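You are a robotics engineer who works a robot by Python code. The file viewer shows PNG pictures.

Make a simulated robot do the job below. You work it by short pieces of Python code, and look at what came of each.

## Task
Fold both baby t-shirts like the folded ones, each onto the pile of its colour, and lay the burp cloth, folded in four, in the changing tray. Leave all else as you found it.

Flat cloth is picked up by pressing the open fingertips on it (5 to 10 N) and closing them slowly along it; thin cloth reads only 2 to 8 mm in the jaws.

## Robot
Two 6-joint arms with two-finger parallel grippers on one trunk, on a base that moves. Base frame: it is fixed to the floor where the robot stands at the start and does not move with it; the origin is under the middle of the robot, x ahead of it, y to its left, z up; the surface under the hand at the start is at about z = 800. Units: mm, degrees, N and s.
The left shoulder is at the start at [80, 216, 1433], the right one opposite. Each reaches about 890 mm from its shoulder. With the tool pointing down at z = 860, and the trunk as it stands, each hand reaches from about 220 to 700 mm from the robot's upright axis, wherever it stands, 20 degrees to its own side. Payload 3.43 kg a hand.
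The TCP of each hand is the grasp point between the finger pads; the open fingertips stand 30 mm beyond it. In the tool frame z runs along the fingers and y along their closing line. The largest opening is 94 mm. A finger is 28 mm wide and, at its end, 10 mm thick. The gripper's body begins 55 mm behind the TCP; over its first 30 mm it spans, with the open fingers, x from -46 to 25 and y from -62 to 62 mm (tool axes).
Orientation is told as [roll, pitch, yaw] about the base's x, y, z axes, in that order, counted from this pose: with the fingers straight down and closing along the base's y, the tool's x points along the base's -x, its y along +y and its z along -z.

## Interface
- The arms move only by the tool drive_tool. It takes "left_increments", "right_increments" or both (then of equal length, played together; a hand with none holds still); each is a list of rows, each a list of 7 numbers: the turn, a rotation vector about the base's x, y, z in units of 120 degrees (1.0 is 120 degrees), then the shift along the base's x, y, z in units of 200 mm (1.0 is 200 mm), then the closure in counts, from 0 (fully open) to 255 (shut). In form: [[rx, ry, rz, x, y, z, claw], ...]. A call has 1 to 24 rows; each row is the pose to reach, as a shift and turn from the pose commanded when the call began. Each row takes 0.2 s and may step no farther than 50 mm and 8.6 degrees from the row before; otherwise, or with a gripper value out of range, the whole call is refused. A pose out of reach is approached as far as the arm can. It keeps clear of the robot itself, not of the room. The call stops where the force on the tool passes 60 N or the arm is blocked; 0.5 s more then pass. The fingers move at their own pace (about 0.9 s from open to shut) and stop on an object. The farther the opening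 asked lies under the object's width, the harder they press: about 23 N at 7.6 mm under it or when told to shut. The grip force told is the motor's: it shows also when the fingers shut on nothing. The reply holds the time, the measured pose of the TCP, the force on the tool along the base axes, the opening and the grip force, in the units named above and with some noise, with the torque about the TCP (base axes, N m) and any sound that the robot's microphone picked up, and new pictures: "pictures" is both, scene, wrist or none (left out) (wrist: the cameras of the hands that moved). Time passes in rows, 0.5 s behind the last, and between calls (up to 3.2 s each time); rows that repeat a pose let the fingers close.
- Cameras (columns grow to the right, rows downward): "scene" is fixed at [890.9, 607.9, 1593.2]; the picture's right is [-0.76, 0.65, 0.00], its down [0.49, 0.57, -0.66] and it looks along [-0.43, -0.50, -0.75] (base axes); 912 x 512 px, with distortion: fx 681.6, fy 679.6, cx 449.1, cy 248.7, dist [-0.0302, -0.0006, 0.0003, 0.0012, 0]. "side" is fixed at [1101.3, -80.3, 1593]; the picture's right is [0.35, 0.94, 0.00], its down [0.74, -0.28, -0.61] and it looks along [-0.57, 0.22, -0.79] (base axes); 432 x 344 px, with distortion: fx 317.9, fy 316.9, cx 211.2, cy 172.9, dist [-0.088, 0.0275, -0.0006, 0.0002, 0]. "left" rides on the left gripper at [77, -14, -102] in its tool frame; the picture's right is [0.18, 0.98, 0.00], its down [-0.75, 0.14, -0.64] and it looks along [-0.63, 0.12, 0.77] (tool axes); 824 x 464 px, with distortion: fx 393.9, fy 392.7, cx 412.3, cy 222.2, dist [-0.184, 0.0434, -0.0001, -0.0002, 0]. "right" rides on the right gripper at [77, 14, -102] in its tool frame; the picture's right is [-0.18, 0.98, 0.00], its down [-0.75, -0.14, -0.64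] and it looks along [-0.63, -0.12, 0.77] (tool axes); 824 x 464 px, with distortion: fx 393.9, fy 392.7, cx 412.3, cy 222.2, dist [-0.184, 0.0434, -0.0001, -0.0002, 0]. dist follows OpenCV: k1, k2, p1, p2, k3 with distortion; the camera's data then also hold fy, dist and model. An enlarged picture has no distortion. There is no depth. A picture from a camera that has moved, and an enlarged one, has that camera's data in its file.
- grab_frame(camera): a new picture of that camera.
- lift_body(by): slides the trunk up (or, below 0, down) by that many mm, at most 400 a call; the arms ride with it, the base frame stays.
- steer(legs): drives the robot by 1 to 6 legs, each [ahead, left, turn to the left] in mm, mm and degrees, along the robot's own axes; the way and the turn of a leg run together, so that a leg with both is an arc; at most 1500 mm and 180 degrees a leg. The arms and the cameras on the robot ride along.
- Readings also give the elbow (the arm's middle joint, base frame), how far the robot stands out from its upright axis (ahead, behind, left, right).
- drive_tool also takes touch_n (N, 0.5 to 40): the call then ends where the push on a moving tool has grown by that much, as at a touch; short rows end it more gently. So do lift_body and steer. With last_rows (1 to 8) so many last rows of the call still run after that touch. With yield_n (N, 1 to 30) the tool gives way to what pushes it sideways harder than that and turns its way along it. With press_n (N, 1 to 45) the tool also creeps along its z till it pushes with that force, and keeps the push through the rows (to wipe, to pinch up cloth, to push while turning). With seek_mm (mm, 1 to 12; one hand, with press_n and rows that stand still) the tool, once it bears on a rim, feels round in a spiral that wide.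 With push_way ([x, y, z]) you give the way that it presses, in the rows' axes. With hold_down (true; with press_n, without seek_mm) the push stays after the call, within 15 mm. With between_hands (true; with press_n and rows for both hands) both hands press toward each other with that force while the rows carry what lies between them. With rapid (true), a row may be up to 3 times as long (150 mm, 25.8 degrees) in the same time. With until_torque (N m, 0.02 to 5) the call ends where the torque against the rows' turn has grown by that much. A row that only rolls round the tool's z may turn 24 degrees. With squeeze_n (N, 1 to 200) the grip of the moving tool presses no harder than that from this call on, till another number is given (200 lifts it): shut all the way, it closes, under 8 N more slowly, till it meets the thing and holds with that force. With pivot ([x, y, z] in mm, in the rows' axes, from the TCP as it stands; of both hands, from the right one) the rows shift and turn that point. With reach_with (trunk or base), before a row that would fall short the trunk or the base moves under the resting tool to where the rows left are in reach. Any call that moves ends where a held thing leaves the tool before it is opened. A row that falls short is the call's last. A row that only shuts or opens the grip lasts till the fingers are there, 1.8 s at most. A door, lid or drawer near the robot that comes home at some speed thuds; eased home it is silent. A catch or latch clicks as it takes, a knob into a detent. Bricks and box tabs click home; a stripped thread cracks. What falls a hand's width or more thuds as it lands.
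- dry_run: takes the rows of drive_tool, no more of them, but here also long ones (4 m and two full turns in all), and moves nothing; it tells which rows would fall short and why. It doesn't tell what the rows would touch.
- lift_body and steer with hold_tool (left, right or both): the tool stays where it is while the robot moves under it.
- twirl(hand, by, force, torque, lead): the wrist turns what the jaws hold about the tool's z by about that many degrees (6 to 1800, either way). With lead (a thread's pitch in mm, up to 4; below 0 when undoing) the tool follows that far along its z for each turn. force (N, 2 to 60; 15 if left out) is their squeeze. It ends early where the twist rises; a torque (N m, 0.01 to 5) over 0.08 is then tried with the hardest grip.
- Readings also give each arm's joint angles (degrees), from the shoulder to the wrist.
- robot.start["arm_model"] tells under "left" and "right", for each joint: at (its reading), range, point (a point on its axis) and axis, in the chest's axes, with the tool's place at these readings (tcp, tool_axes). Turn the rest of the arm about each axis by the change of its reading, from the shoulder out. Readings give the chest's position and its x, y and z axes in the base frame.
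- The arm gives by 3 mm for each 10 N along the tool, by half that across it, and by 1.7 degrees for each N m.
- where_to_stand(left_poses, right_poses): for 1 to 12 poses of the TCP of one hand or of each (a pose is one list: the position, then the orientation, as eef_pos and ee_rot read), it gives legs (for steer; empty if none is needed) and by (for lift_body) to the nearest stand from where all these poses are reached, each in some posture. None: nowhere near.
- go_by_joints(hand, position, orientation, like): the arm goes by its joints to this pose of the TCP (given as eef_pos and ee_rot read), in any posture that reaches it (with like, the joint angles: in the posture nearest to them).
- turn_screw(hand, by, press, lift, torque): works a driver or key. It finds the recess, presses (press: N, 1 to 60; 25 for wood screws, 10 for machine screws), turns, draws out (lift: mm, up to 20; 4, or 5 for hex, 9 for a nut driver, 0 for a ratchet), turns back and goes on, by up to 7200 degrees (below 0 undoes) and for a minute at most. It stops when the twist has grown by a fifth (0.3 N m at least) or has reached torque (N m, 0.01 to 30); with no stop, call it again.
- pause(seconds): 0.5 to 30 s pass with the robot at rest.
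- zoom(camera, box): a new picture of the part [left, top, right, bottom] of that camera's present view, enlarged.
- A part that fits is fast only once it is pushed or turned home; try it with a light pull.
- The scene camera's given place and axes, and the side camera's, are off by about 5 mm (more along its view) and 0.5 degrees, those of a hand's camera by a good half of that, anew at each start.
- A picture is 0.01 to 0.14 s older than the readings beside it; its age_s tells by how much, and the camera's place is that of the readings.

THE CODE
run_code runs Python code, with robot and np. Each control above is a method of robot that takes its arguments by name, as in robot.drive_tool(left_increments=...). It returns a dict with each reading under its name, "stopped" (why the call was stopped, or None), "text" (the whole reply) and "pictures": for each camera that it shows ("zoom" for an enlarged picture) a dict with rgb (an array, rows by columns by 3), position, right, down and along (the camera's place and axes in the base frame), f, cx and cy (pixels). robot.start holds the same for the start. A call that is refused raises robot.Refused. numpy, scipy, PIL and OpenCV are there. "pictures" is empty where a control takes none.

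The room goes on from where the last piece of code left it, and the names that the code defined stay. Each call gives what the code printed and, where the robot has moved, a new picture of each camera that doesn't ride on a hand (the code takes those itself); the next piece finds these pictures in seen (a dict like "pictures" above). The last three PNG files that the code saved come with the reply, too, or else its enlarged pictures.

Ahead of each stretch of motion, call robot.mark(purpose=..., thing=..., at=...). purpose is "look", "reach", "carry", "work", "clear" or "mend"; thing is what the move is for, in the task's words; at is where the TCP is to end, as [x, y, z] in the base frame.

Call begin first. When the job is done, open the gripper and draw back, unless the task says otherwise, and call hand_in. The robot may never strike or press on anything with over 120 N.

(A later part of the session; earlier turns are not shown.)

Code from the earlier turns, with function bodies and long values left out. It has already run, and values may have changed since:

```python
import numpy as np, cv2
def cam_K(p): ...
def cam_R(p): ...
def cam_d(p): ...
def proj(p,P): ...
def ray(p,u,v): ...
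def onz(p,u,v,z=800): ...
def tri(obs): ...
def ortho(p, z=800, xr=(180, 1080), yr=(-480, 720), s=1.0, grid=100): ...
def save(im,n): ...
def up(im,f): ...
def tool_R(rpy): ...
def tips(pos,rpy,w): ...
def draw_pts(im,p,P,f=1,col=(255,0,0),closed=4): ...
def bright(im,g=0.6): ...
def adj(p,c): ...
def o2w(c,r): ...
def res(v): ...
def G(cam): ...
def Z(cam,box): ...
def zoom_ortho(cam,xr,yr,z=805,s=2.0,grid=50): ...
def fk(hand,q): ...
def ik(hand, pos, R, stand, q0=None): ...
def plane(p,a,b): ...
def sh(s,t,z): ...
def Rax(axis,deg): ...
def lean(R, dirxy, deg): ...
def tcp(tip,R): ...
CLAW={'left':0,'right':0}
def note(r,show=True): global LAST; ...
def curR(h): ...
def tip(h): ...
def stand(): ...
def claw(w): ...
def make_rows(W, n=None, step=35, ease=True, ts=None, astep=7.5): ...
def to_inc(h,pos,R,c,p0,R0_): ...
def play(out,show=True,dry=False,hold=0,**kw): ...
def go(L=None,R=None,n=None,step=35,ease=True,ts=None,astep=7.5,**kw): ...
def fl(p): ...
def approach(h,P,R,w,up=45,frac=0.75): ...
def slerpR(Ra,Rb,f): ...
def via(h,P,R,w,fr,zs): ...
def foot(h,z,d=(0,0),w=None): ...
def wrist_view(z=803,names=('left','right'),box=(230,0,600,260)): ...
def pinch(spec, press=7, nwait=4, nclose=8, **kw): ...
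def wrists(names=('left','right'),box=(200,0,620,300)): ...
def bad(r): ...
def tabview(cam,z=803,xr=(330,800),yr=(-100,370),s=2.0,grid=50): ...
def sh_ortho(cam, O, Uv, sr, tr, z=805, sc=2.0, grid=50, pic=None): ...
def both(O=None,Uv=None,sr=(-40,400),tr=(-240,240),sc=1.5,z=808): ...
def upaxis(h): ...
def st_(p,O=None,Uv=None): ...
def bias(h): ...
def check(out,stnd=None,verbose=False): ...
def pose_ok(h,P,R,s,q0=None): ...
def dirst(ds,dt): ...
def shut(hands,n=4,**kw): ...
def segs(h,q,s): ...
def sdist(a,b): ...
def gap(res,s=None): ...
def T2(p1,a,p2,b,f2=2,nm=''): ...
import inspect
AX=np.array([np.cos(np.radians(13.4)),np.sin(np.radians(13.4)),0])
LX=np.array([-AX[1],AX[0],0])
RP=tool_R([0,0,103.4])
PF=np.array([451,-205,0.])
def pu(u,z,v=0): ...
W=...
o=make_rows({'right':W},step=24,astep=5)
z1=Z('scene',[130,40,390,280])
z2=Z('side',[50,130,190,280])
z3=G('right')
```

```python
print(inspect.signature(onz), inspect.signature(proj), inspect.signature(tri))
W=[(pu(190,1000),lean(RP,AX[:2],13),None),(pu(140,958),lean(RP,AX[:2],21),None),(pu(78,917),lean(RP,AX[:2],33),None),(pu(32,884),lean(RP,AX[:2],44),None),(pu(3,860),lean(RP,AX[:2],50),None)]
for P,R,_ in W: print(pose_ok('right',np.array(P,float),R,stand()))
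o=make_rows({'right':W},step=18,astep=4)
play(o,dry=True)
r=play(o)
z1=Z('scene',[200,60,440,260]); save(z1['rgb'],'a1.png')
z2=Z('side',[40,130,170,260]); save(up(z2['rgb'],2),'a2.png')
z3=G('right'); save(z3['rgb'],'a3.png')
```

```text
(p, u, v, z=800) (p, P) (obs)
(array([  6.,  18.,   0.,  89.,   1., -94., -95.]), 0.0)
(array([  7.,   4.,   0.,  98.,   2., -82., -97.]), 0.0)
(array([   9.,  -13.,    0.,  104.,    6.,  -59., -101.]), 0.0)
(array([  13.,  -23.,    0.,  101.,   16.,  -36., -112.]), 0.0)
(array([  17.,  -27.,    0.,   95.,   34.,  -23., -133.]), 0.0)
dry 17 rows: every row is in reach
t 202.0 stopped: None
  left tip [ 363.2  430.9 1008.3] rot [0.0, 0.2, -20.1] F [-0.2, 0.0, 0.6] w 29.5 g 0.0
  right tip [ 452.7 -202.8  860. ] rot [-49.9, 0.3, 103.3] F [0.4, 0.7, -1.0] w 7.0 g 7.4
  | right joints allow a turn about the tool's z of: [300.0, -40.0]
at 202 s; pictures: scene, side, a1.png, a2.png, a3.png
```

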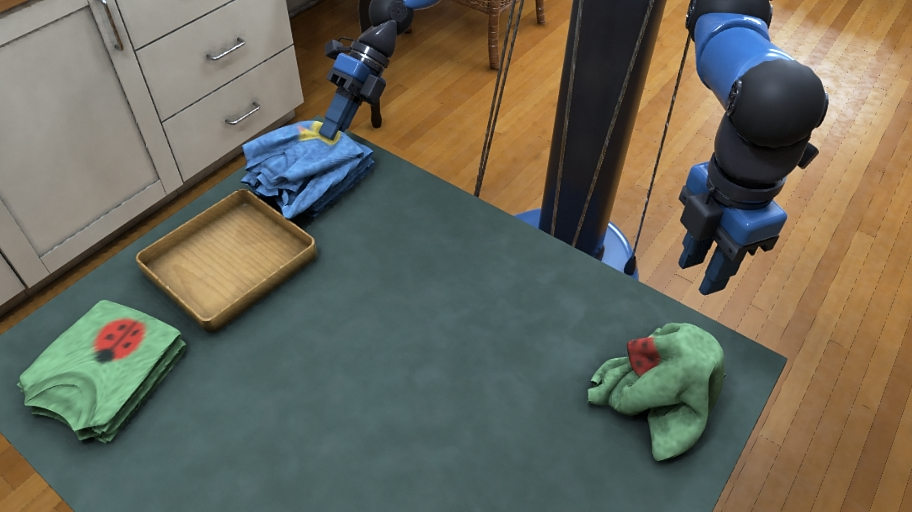

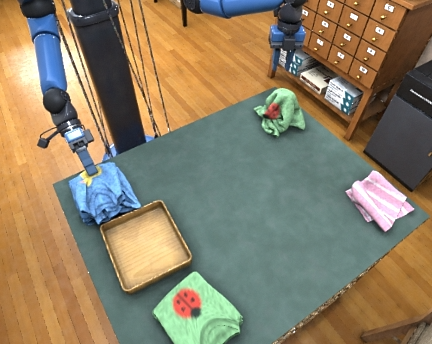

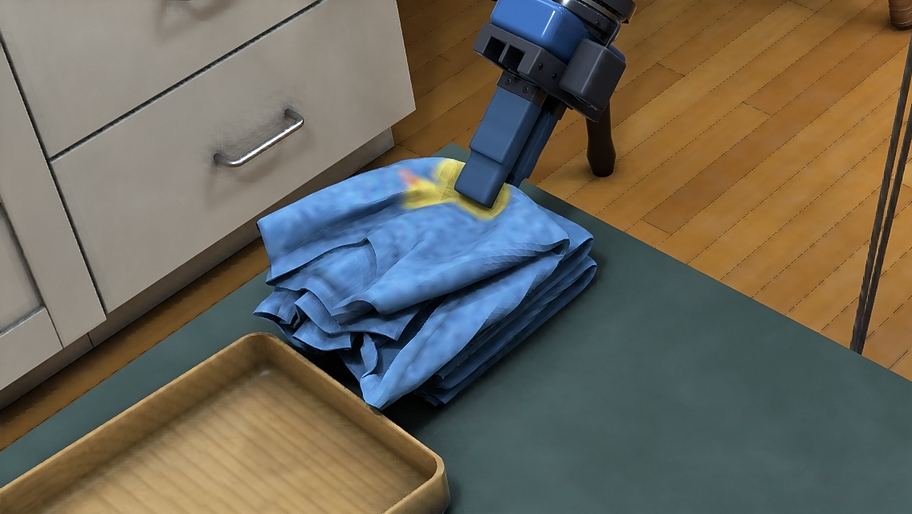

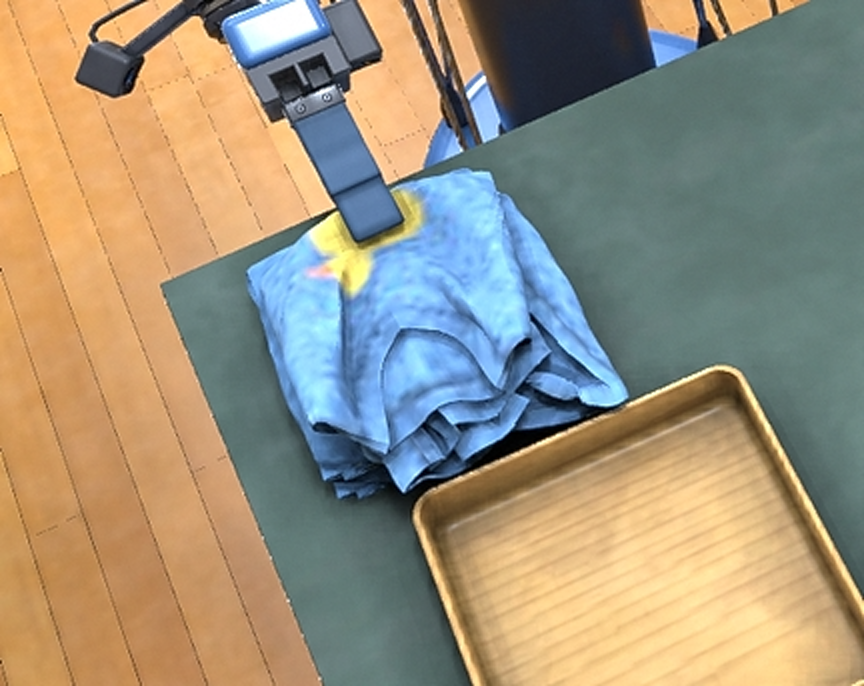

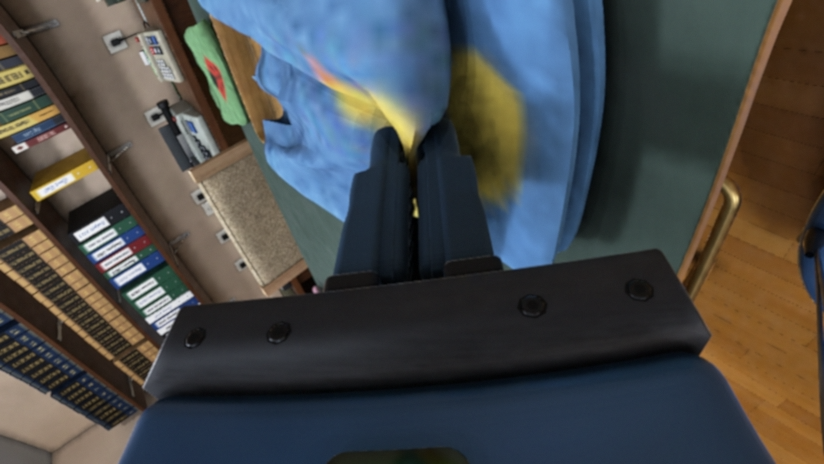

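```python
def uv_(P,C=np.array([503,-198,0.]),A=AX):
    d=np.array(P,float)-C; return np.round([d[:2]@A[:2], d[0]*-A[1]+d[1]*A[0], P[2]],0)
def T3(p1,a,p2,b,f2=2,nm=''):
    out=tri([(p1,a[0],a[1]),(p2,b[0]/f2,b[1]/f2)])
    return out
for nm,a,b in [('hem L',(380,405),(627,400)),('sh R',(259,222),(312,422)),('collar R',(268,283),(385,455)),('closed L',(568,243),(492,172)),('neck',(368,238),(405,328)),('collar L',(332,315),(505,388))]:
    P=T2(z1,a,z2,b,f2=2,nm=nm)
    if P is not None: print(uv_(P))
print([uv_(np.r_[p,837]) for p in [(577,-137),(597,-220),(402,-152),(436,-284)]], uv_(tip('right')))
```

```text
hem L world [599.8 -99.4 843.4] st [-71.7 -51. ] err 1.6
[117.  73. 843.]
sh R world [ 586.7 -249.   885.2] st [-212.3 -103.9] err 0.0
[ 70. -69. 885.]
collar R world [ 601.6 -222.1  860.4] st [-190.4  -82.3] err 0.3
[ 90. -46. 860.]
closed L world [ 429.9 -137.5  855.6] st [ -62.7 -224.9] err 1.4
[-57.  76. 856.]
neck world [ 539.7 -198.2  878.6] st [-150.7 -135.5] err 0.5
[ 36.  -9. 879.]
collar L world [ 592.  -155.9  873.8] st [-124.1  -73.7] err 0.5
[ 96.  20. 874.]
[array([ 86.,  42., 837.]), array([ 86., -43., 837.]), array([-88.,  68., 837.]), array([-85., -68., 837.])] [-50.   7. 860.]
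at 202 s; pictures: none, as the robot has not moved
```

```python
R50=lean(RP,AX[:2],50); R52=lean(RP,AX[:2],52)
o=make_rows({'right':[(pu(-12,857),R52,None)]},n=3)
r=play(o,show=False)
robot.mark(purpose="clear", thing="folded blue t-shirt", at=list(map(float,tcp(pu(-75,925),lean(RP,AX[:2],40)))))
W=[(pu(-13,860),R52,32),(pu(-14,862),R52,34),(pu(-48,874),R50,34),(pu(-72,895),lean(RP,AX[:2],46),34),(pu(-75,935,10),lean(RP,AX[:2],36),34)]
for P,R,_ in W: print(pose_ok('right',np.array(P,float),R,stand()))
o=make_rows({'right':W},n=13,ts=[0.23,0.38,0.62,0.8,1.0],ease=False)
play(o,dry=True)
print(np.round(o['right'] if isinstance(o,dict) and isinstance(o['right'],np.ndarray) else 0,2) if False else type(o), {k:type(v) for k,v in o.items()})
```

```text
(array([  20.,  -29.,    0.,   95.,   46.,  -22., -146.]), 0.0)
(array([  20.,  -29.,    0.,   95.,   46.,  -22., -146.]), 0.0)
(array([  25.,  -34.,    0.,  101.,   45.,  -27., -149.]), 0.0)
(array([  29.,  -38.,    0.,  109.,   37.,  -35., -143.]), 0.0)
(array([  18.,  -39.,    0.,  122.,   13.,  -50., -113.]), 0.0)
dry 13 rows: right hand would fall short: row 1, 2, 3, 4, 5, 6, 7, 8, 9, 10, 11, 12, 13 (row 1: the arm would meet the robot's body; short by 5.0 mm and 1.0 degrees; no clear posture reaches the last pose from here; it does with the base 100.0 mm ahead and 0.0 to the left; it does with the tool turned by [-6.0, -12.0, -6.0] degrees about the base axes; with reach_with the robot looks for a place from which the rows are in reach)
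<class 'dict'> {'right': <class 'tuple'>}
at 203 s; pictures: scene, side
```

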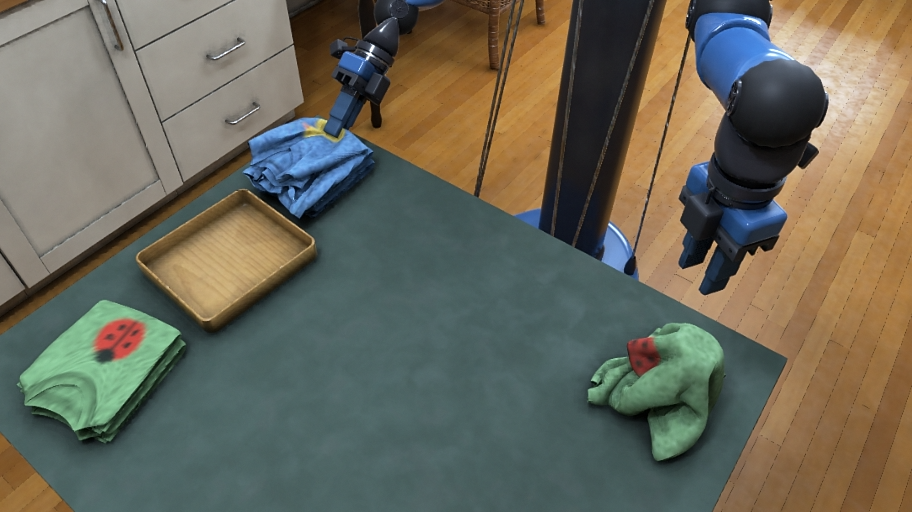

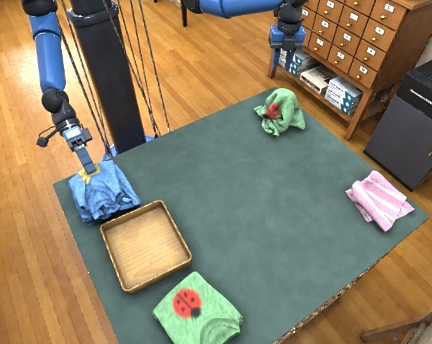

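```python
print(r['text'])
print(tip('right'), uv_(tip('right')), CLAW)
```

```text
time_s: 202.8
left_eef_pos: [363.2, 430.9, 1038.3]
left_ee_rot: [0.0, 0.2, -20.1]
left_ft_force: [-0.3, -0.3, -0.1]
left_ft_torque: [-0.02, -0.03, 0.0]
left_gripper_width: 29.5
left_gripper_force: 0.1
left_joint angles: [22.9, 12.2, 0.0, 99.9, -0.2, -112.3, -56.5]
left_elbow: [114.8, 249.8, 1158.1]
right_eef_pos: [419.9, -212.9, 876.2]
right_ee_rot: [-51.4, -0.1, 103.3]
right_ft_force: [0.4, 0.1, -0.4]
right_ft_torque: [0.03, -0.02, 0.01]
right_gripper_width: 7.0
right_gripper_force: 7.6
right_joint angles: [18.5, -27.8, 0.0, 93.8, 42.6, -21.4, -142.1]
right_elbow: [-9.5, -224.3, 1166.3]
right hand out of reach, approached as far as the arm can: row 3 (row 3: the arm would meet the robot's body; short by 4.0 mm and 1.0 degrees)
right joints allow a turn about the tool's z of: [310.0, -30.0]
trunk travel left (down, up): [-836.0, 4.0]
robot x, y, heading: [-1.2, -45.9, 13.6]
stands out: [518.0, 367.0, 434.0, 364.0]
chest position: [-1.9, -46.7, 1503.8]
chest axes: [[0.9722, 0.2343, 0.0], [-0.2343, 0.9722, -0.0001], [0.0, 0.0001, 1.0]]
[ 442.70926151 -207.47455252  857.48364061] [-61.   5. 857.] {'left': 173.61702127659575, 'right': 255.0}
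at 203 s; pictures: none, as the robot has not moved
```

```python
t0=tip('right')
o=make_rows({'right':[(t0+AX*3+np.array([0,0,5]),lean(RP,AX[:2],50.5),34)]},n=3,ease=False)
play(o,dry=True)
robot.mark(purpose="clear", thing="folded blue t-shirt", at=[350,-230,882])
r=play(o,hold=1)
r=robot.steer(legs=[[-75,0,0]]); note(r)
z1=Z('scene',[200,60,440,260]); save(z1['rgb'],'a1.png')
z2=Z('side',[40,130,170,260]); save(up(z2['rgb'],2),'a2.png')
z3=G('right'); save(z3['rgb'],'a3.png')
```

```text
dry 3 rows: every row is in reach
t 203.8 stopped: None
  left tip [ 363.2  430.8 1008.3] rot [0.0, 0.2, -20.1] F [-0.1, -0.1, 0.2] w 29.5 g 0.2
  right tip [ 446.5 -208.6  862.9] rot [-50.9, 0.2, 103.4] F [-0.9, -0.8, -0.9] w 34.0 g 0.0
  | right joints allow a turn about the tool's z of: [310.0, -30.0]
t 205.5 stopped: None
  left tip [ 285.3  412.6 1010.5] rot [0.1, 0.0, -20.1] F [-0.7, -0.9, 0.8] w 29.5 g 0.1
  right tip [ 368.8 -225.9  864.4] rot [-51.0, 0.1, 103.5] F [-0.5, 0.8, -0.2] w 34.0 g 0.1
at 206 s; pictures: scene, side, a1.png, a2.png, a3.png
```

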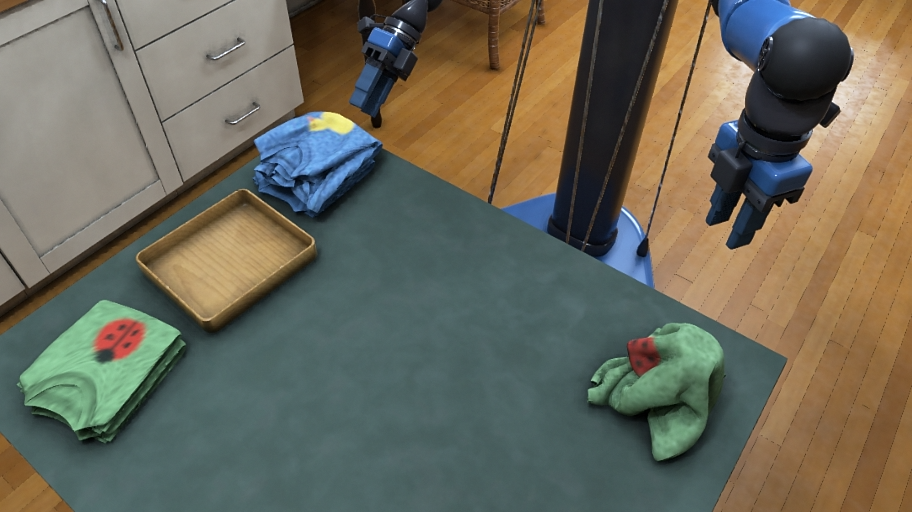

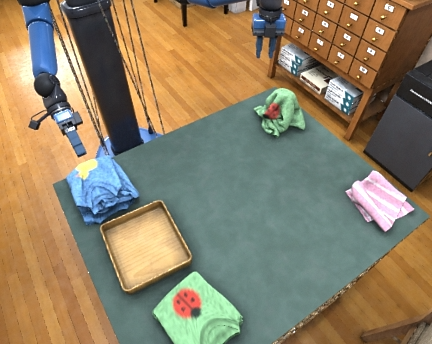

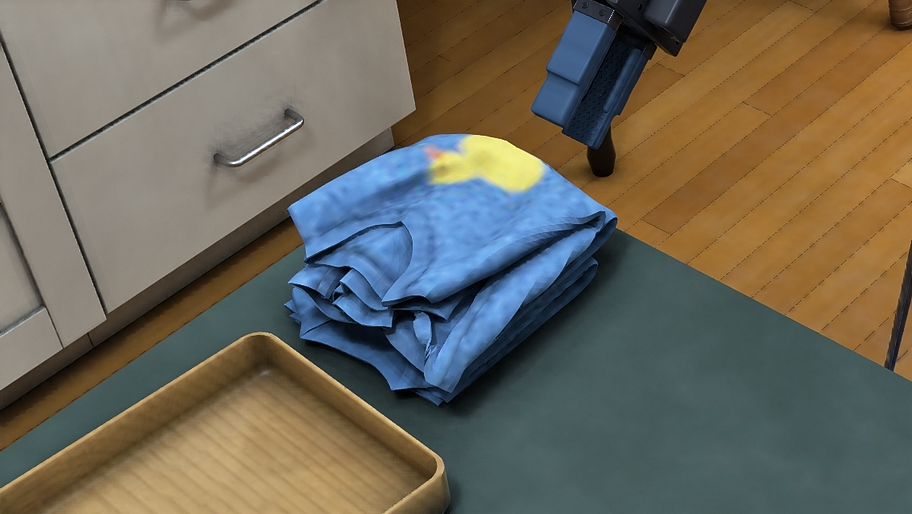

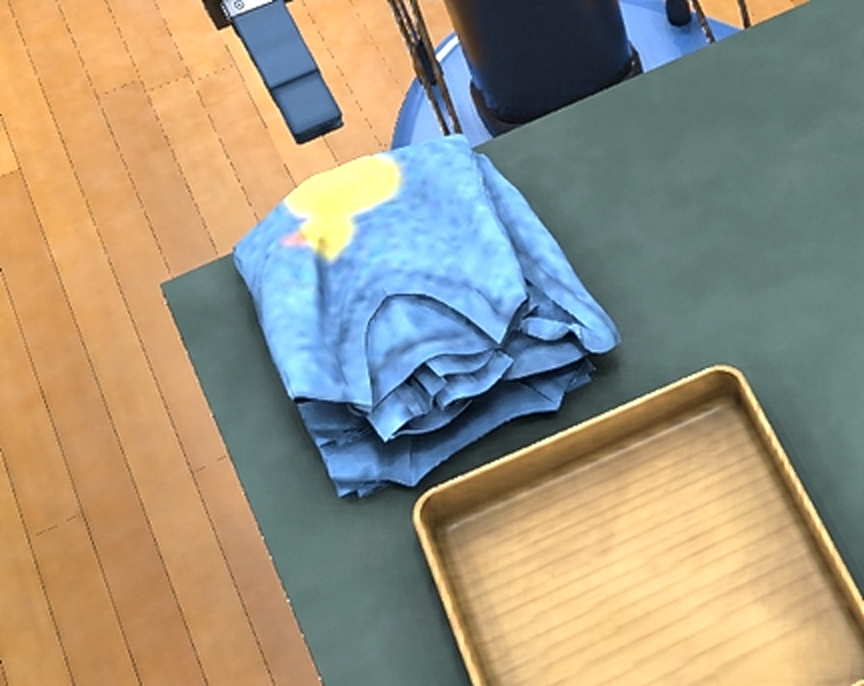

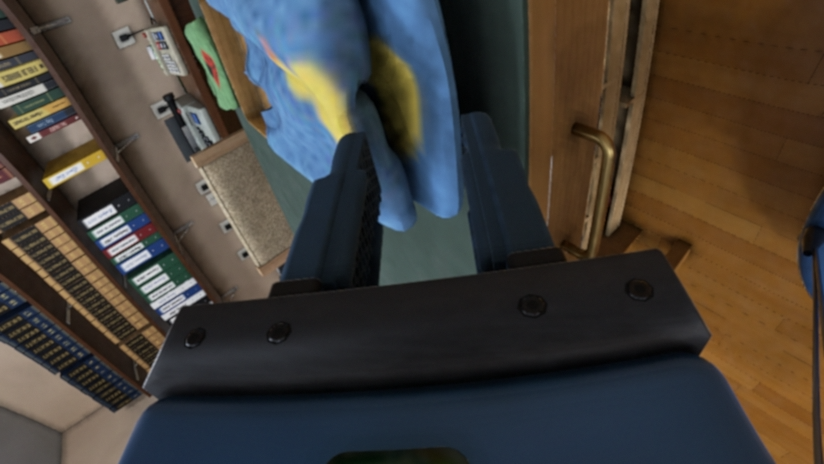

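```python
z1=Z('scene',[230,90,400,230]); save(z1['rgb'],'a1.png')
z2=Z('side',[55,142,150,232]); save(up(z2['rgb'],2),'a2.png')
z3=Z('right',[180,0,560,250]); save(z3['rgb'],'a3.png')
```

```text
at 206 s; pictures: a1.png, a2.png, a3.png
```

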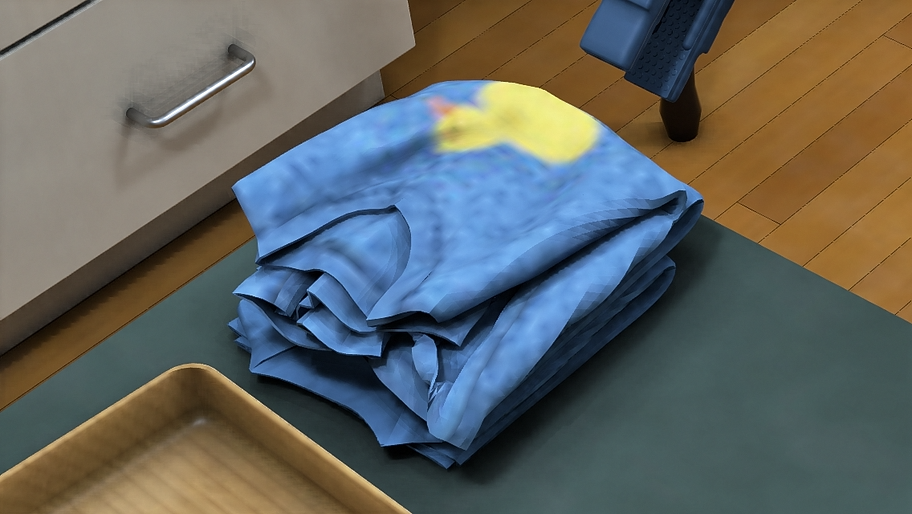

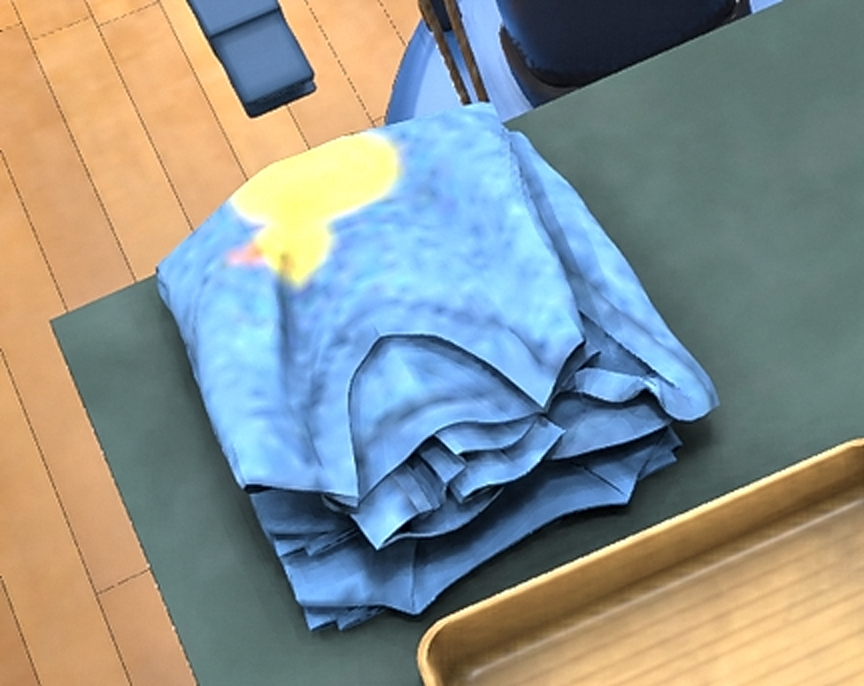

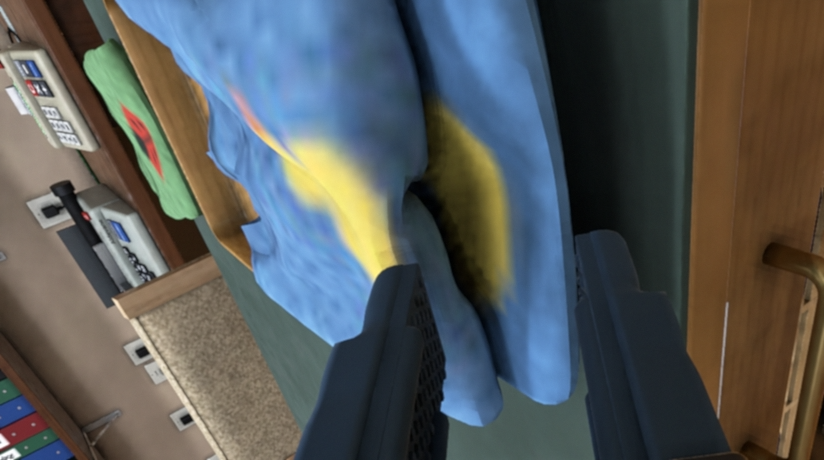

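```python
import io, contextlib
def TT(a,b,nm='',C=np.array([503,-198,0.]),A=AX,p1=None,p2=None):
    with contextlib.redirect_stdout(io.StringIO()) as f:
        P=T2(z1 if p1 is None else p1,a,z2 if p2 is None else p2,b,f2=2,nm=nm)
    print(nm, np.round(P,0), 'uv',uv_(P,C,A), f.getvalue().split('err')[-1].strip()); return P
for nm,a,b in [('hem L',(466,448),(717,403)),('sh R',(232,187),(246,487)),('collar R',(258,262),(358,503)),('closed L',(695,192),(500,115)),('neck',(397,206),(385,337)),('collar L',(367,320),(546,408)),('shL',(440,320),(584,342)),('beak',(430,102),(228,257)),('eye',(448,136),(287,263)),('hem R',(235,292),(378,548)),('duck tail',(590,150),(400,160)),('pile collarL',(380,445),(627,503)),('pile collarR',(250,370),(417,613))]:
    TT(a,b,nm)
```

```text
hem L [553. -95. 830.] uv [ 73.  89. 830.] 0.1
sh R [ 564. -257.  878.] uv [ 45. -72. 878.] 0.7
collar R [ 573. -224.  861.] uv [ 62. -42. 861.] 0.0
closed L [ 390. -148.  848.] uv [-98.  75. 848.] 3.2
neck [ 512. -203.  874.] uv [  7.  -7. 874.] 0.5
collar L [ 560. -153.  867.] uv [ 65.  30. 867.] 0.5
shL [ 535. -135.  866.] uv [ 45.  54. 866.] 0.1
beak [ 461. -252.  880.] uv [-53. -42. 880.] 1.3
eye [ 465. -233.  873.] uv [-45. -25. 873.] 0.9
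hem R [ 588. -222.  853.] uv [ 77. -43. 853.] 0.6
duck tail [ 419. -187.  866.] uv [-79.  30. 866.] 1.5
pile collarL [ 573. -138.  812.] uv [ 83.  42. 812.] 0.2
pile collarR [ 591. -221.  809.] uv [ 81. -42. 809.] 0.1
at 206 s; pictures: none, as the robot has not moved
```

```python
PC=np.array([503,-198,0.])
def pb(u,v,z): return PC+AX*u+LX*v+np.array([0,0,z])
print(uv_(tip('right')))
RP0=tool_R([0,0,99])
W=[(pb(-128,3,900),lean(RP,AX[:2],33),30),(pb(-65,0,908),lean(RP0,AX[:2],12),26),(pb(-27,-4,872),RP0,24)]
for P,R,_ in W: print(pose_ok('right',np.array(P,float),R,stand()))
o=make_rows({'right':W},step=28,astep=7)
play(o,dry=True)
robot.mark(purpose="work", thing="square up the blue t-shirt on its pile", at=list(map(float,pb(-15,10,875))))
r=play(o)
r=robot.drive_tool(right_increments=[[0,0,0,0,0,0,CLAW['right']]]*8,press_n=3); note(r)
z1=Z('scene',[230,90,400,230]); save(z1['rgb'],'a1.png')
z2=Z('side',[55,142,150,232]); save(up(z2['rgb'],2),'a2.png')
```

```text
[-137.    4.  864.]
(array([  13.,  -24.,    0.,  110.,    9.,  -53., -106.]), 0.0)
(array([  8.,  -3.,   0.,  99.,   2., -84., -94.]), 0.0)
(array([  7.,  12.,   0.,  76.,  -0., -87., -93.]), 0.0)
dry 10 rows: every row is in reach
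t 208.8 stopped: None
  left tip [ 289.   413.5 1009.1] rot [0.0, 0.2, -20.1] F [-0.6, 0.4, -0.2] w 29.5 g 0.0
  right tip [ 481.9 -207.7  870.6] rot [0.2, 0.1, 98.9] F [0.2, -0.5, 0.2] w 23.1 g 0.2
  | right joints allow a turn about the tool's z of: [260.0, -80.0]
t 210.8 stopped: None
  left tip [ 289.2  413.4 1009. ] rot [0.0, 0.2, -20.1] F [0.1, 0.7, 0.0] w 29.5 g 0.0
  right tip [ 481.1 -206.3  861.5] rot [0.2, 0.1, 98.9] F [0.2, 0.3, 0.0] w 23.1 g 0.1
  | right joints allow a turn about the tool's z of: [260.0, -80.0]
at 211 s; pictures: scene, side, a1.png, a2.png
```

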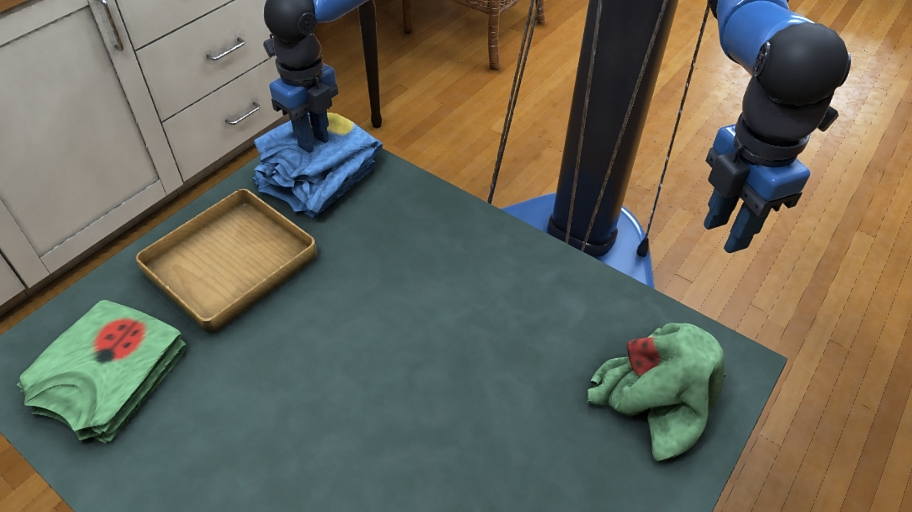

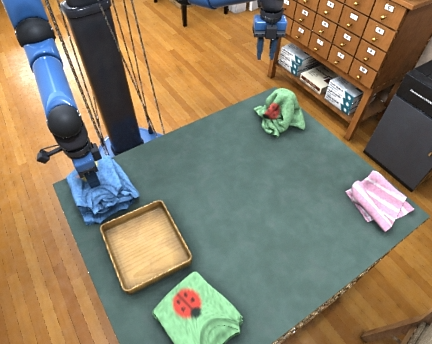

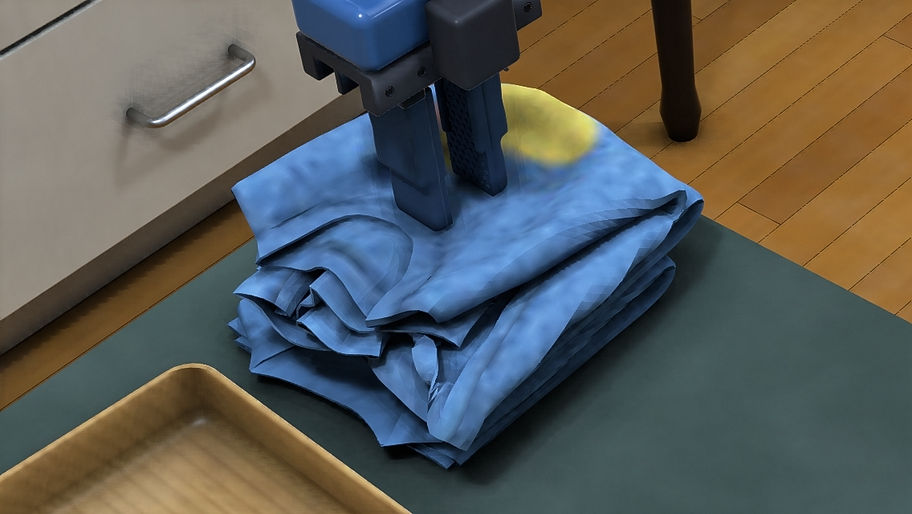

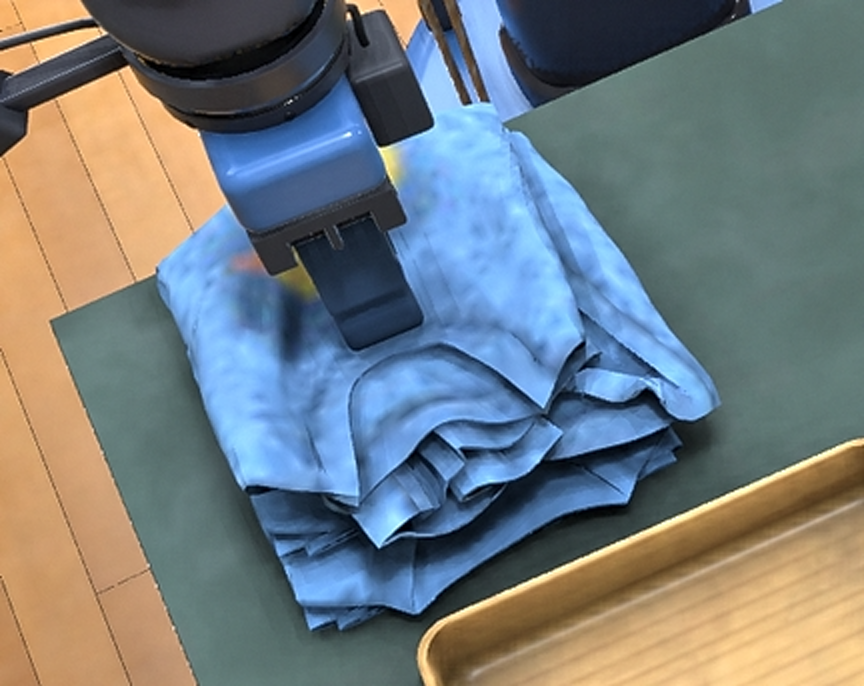

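```python
c=CLAW['right']
rows=[[0,0,0,0,0,-d/200,c] for d in (5,10,13,15,16,16)]
r=robot.drive_tool(right_increments=rows,press_n=3); note(r); print(r.get('right_mean force'))
z1=Z('scene',[230,90,400,230]); save(z1['rgb'],'a1.png')
z2=Z('side',[55,142,150,232]); save(up(z2['rgb'],2),'a2.png')
```

```text
t 212.3 stopped: None
  left tip [ 288.9  413.3 1009.1] rot [0.0, 0.2, -20.1] F [-0.3, 0.3, 0.5] w 29.5 g 0.1
  right tip [ 481.6 -204.3  851.9] rot [0.1, 0.2, 98.9] F [-0.1, -0.1, 4.2] w 22.7 g 0.1
  | right joints allow a turn about the tool's z of: [260.0, -80.0]
None
at 212 s; pictures: scene, side, a1.png, a2.png
```

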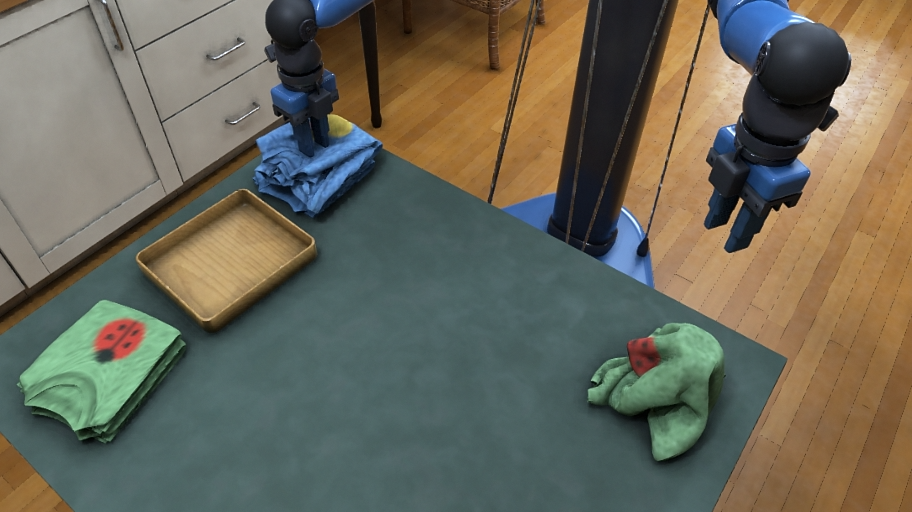

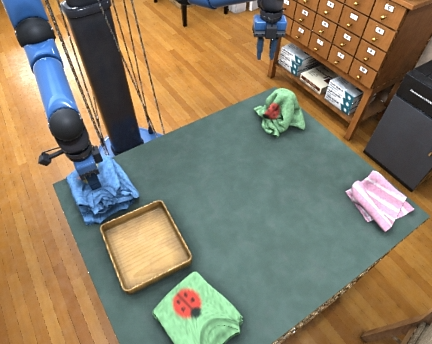

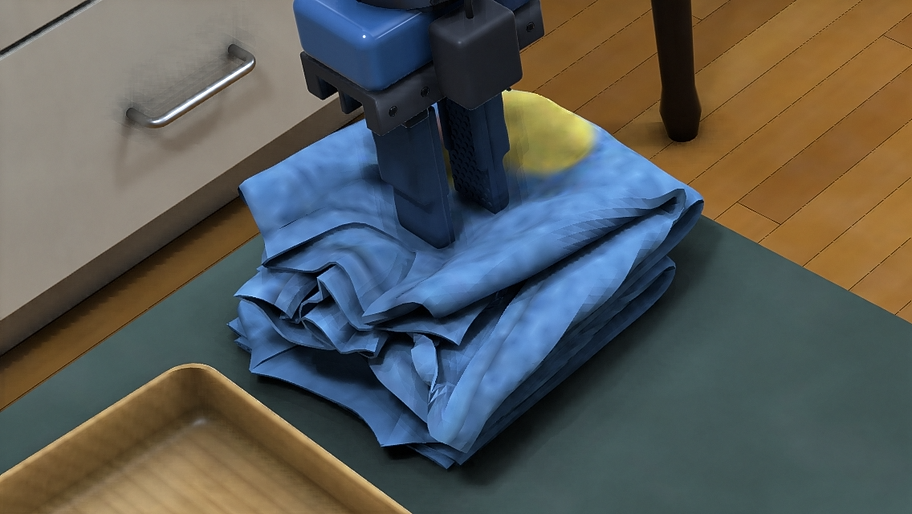

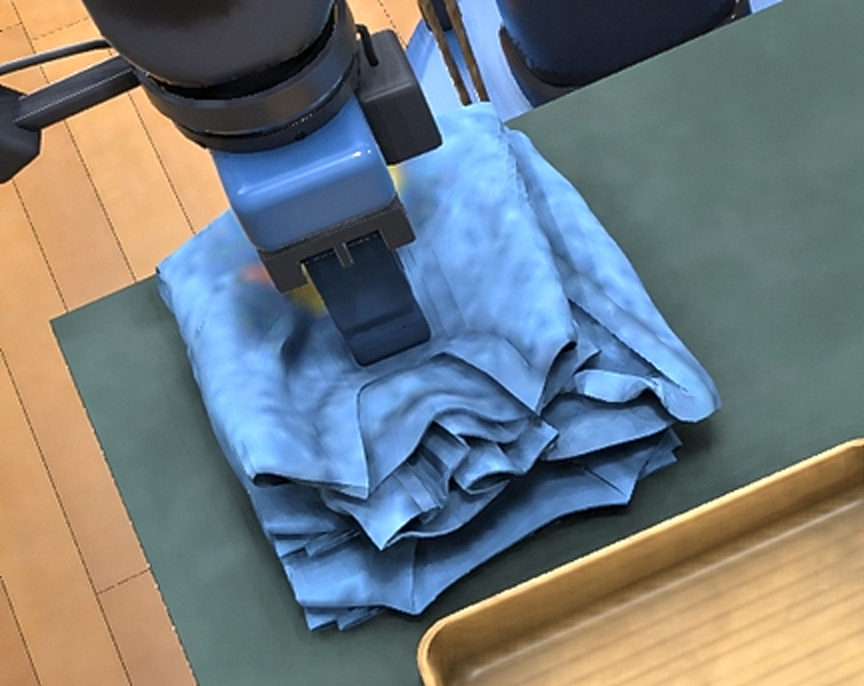

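```python
t0=tip('right'); b=bias('right'); print(b)
W=[(t0+AX*14+LX*11+np.array([0,0,3.5]),tool_R([0,0,106]),None)]
o=make_rows({'right':W},n=5)
r=play(o)
z1=Z('scene',[230,90,400,230]); save(z1['rgb'],'a1.png')
z2=Z('side',[55,142,150,232]); save(up(z2['rgb'],2),'a2.png')
```

```text
[-0.08 -0.08  2.52]
t 213.6 stopped: None
  left tip [ 288.9  413.3 1009.2] rot [0.0, 0.2, -20.1] F [-0.1, -0.4, 0.1] w 29.5 g 0.1
  right tip [ 492.6 -192.3  853. ] rot [0.2, 0.2, 105.9] F [-0.4, -1.0, 1.9] w 22.8 g 0.1
  | right joints allow a turn about the tool's z of: [270.0, -70.0]
at 214 s; pictures: scene, side, a1.png, a2.png
```

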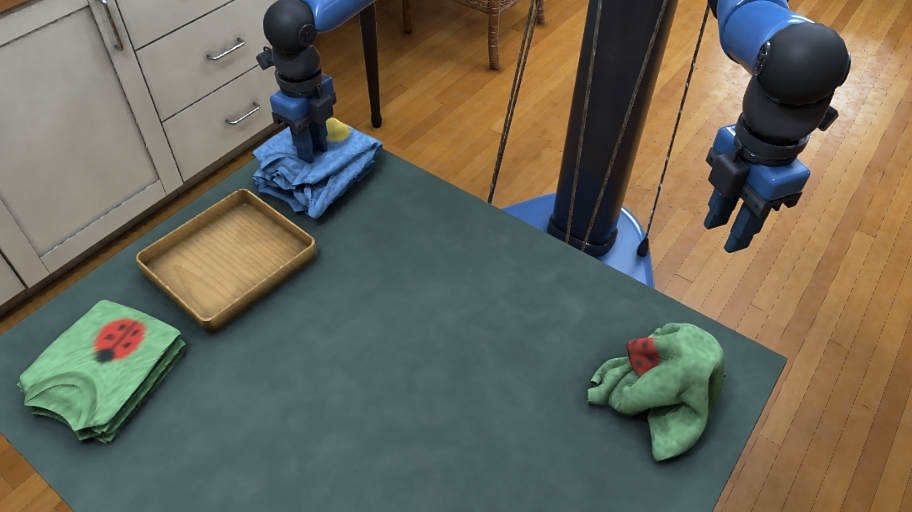

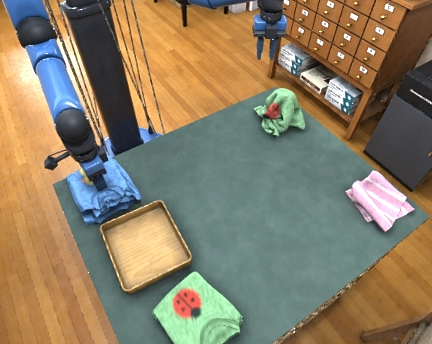

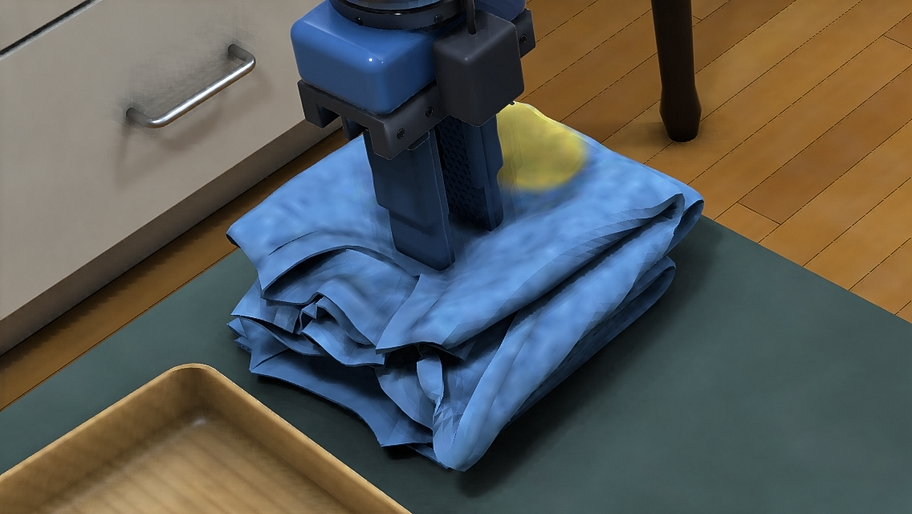

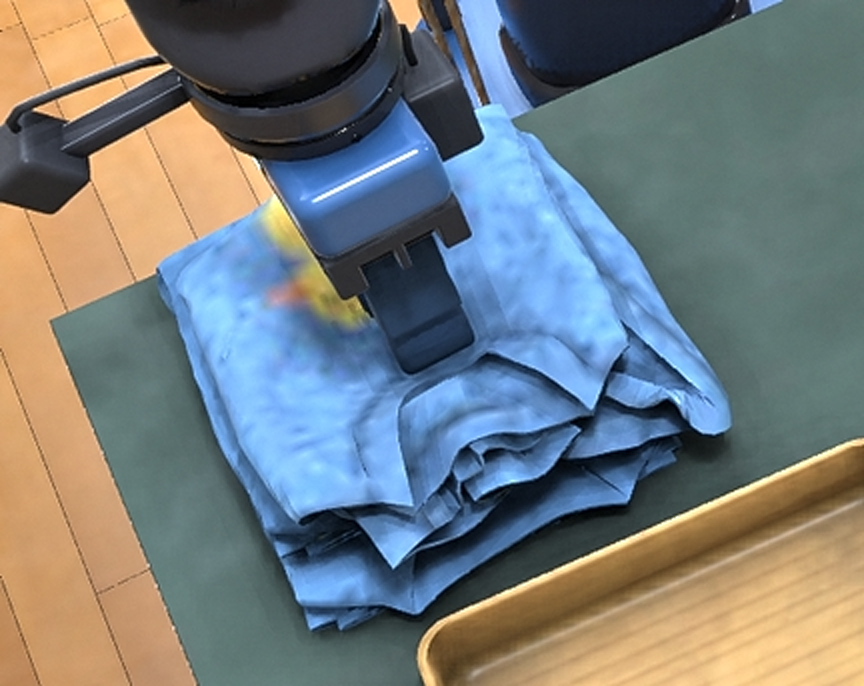

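```python
for nm,a,b in [('hem L',(462,470),(727,432)),('sh R',(227,234),(300,520)),('collar R',(263,293),(414,512)),('closed L',(695,192),(495,108)),('collar L',(377,350),(594,410)),('shL',(440,345),(626,343)),('hem R',(231,314),(394,568))]:
    TT(a,b,nm)
g1=Z('scene',[560,300,770,480]); save(g1['rgb'],'a1.png')
g2=Z('side',[240,75,325,150]); save(up(g2['rgb'],2),'a2.png')
g3=G('left'); save(g3['rgb'],'a3.png')
```

```text
hem L [558. -95. 818.] uv [ 78.  88. 818.] 1.3
sh R [ 577. -244.  867.] uv [ 61. -61. 867.] 0.3
collar R [ 582. -207.  859.] uv [ 74. -27. 859.] 0.6
closed L [ 388. -148.  849.] uv [-100.   75.  849.] 1.4
collar L [ 565. -137.  865.] uv [ 75.  45. 865.] 0.3
shL [ 543. -120.  868.] uv [ 57.  67. 868.] 0.8
hem R [ 594. -219.  846.] uv [ 83. -42. 846.] 0.3
at 214 s; pictures: a1.png, a2.png, a3.png
```

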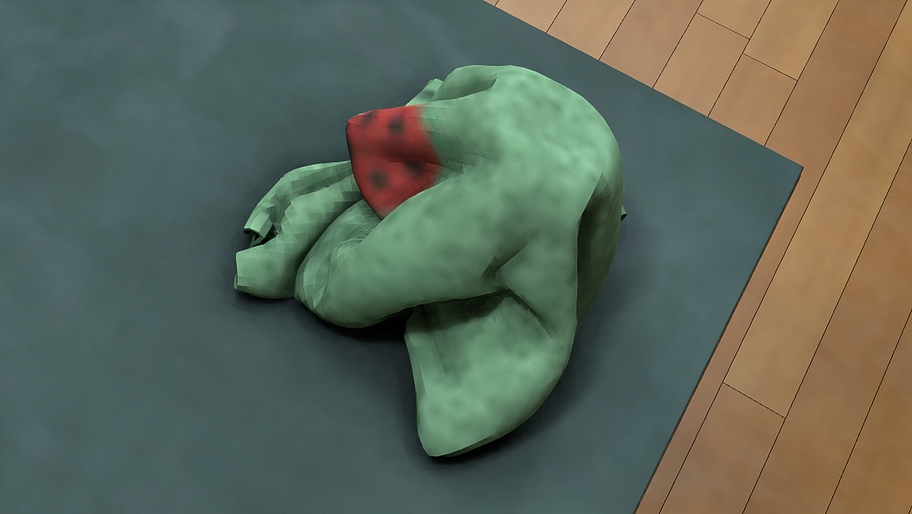

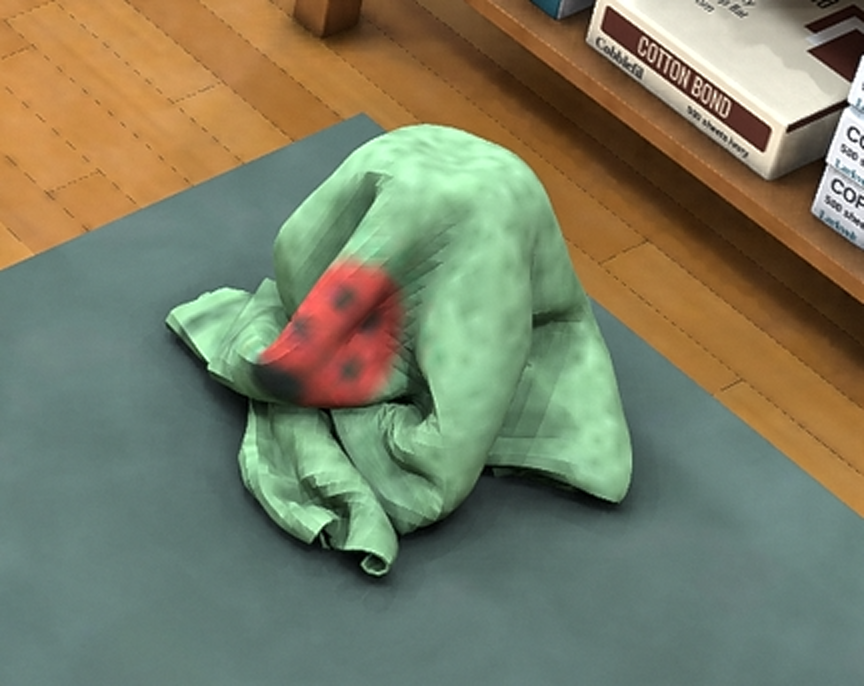

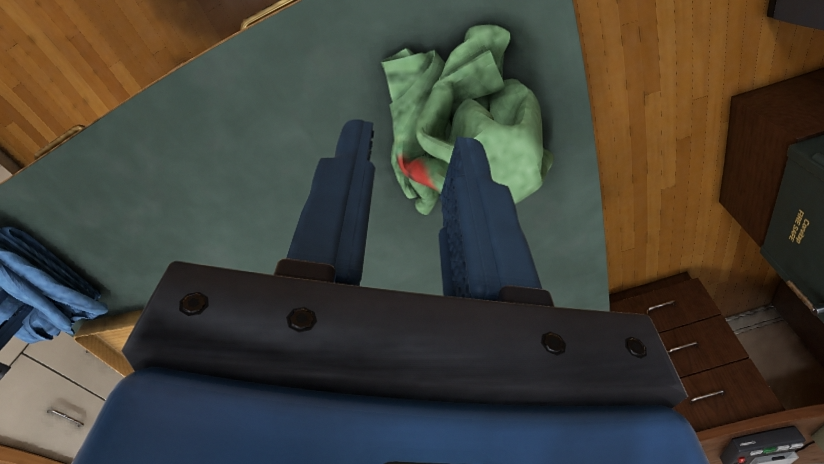

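```python
g3=Z('left',[350,10,600,230]); save(bright(g3['rgb']) if False else g3['rgb'],'a3.png')
g4=Z('side',[250,95,295,142]); save(up(g4['rgb'],2),'a2.png')
g5=Z('scene',[575,330,680,430]); save(g5['rgb'],'a1.png')
print(g3['rgb'].shape,g4['rgb'].shape,g5['rgb'].shape)
```

```text
(460, 824, 3) (343, 432, 3) (514, 912, 3)
at 214 s; pictures: a3.png, a2.png, a1.png
```

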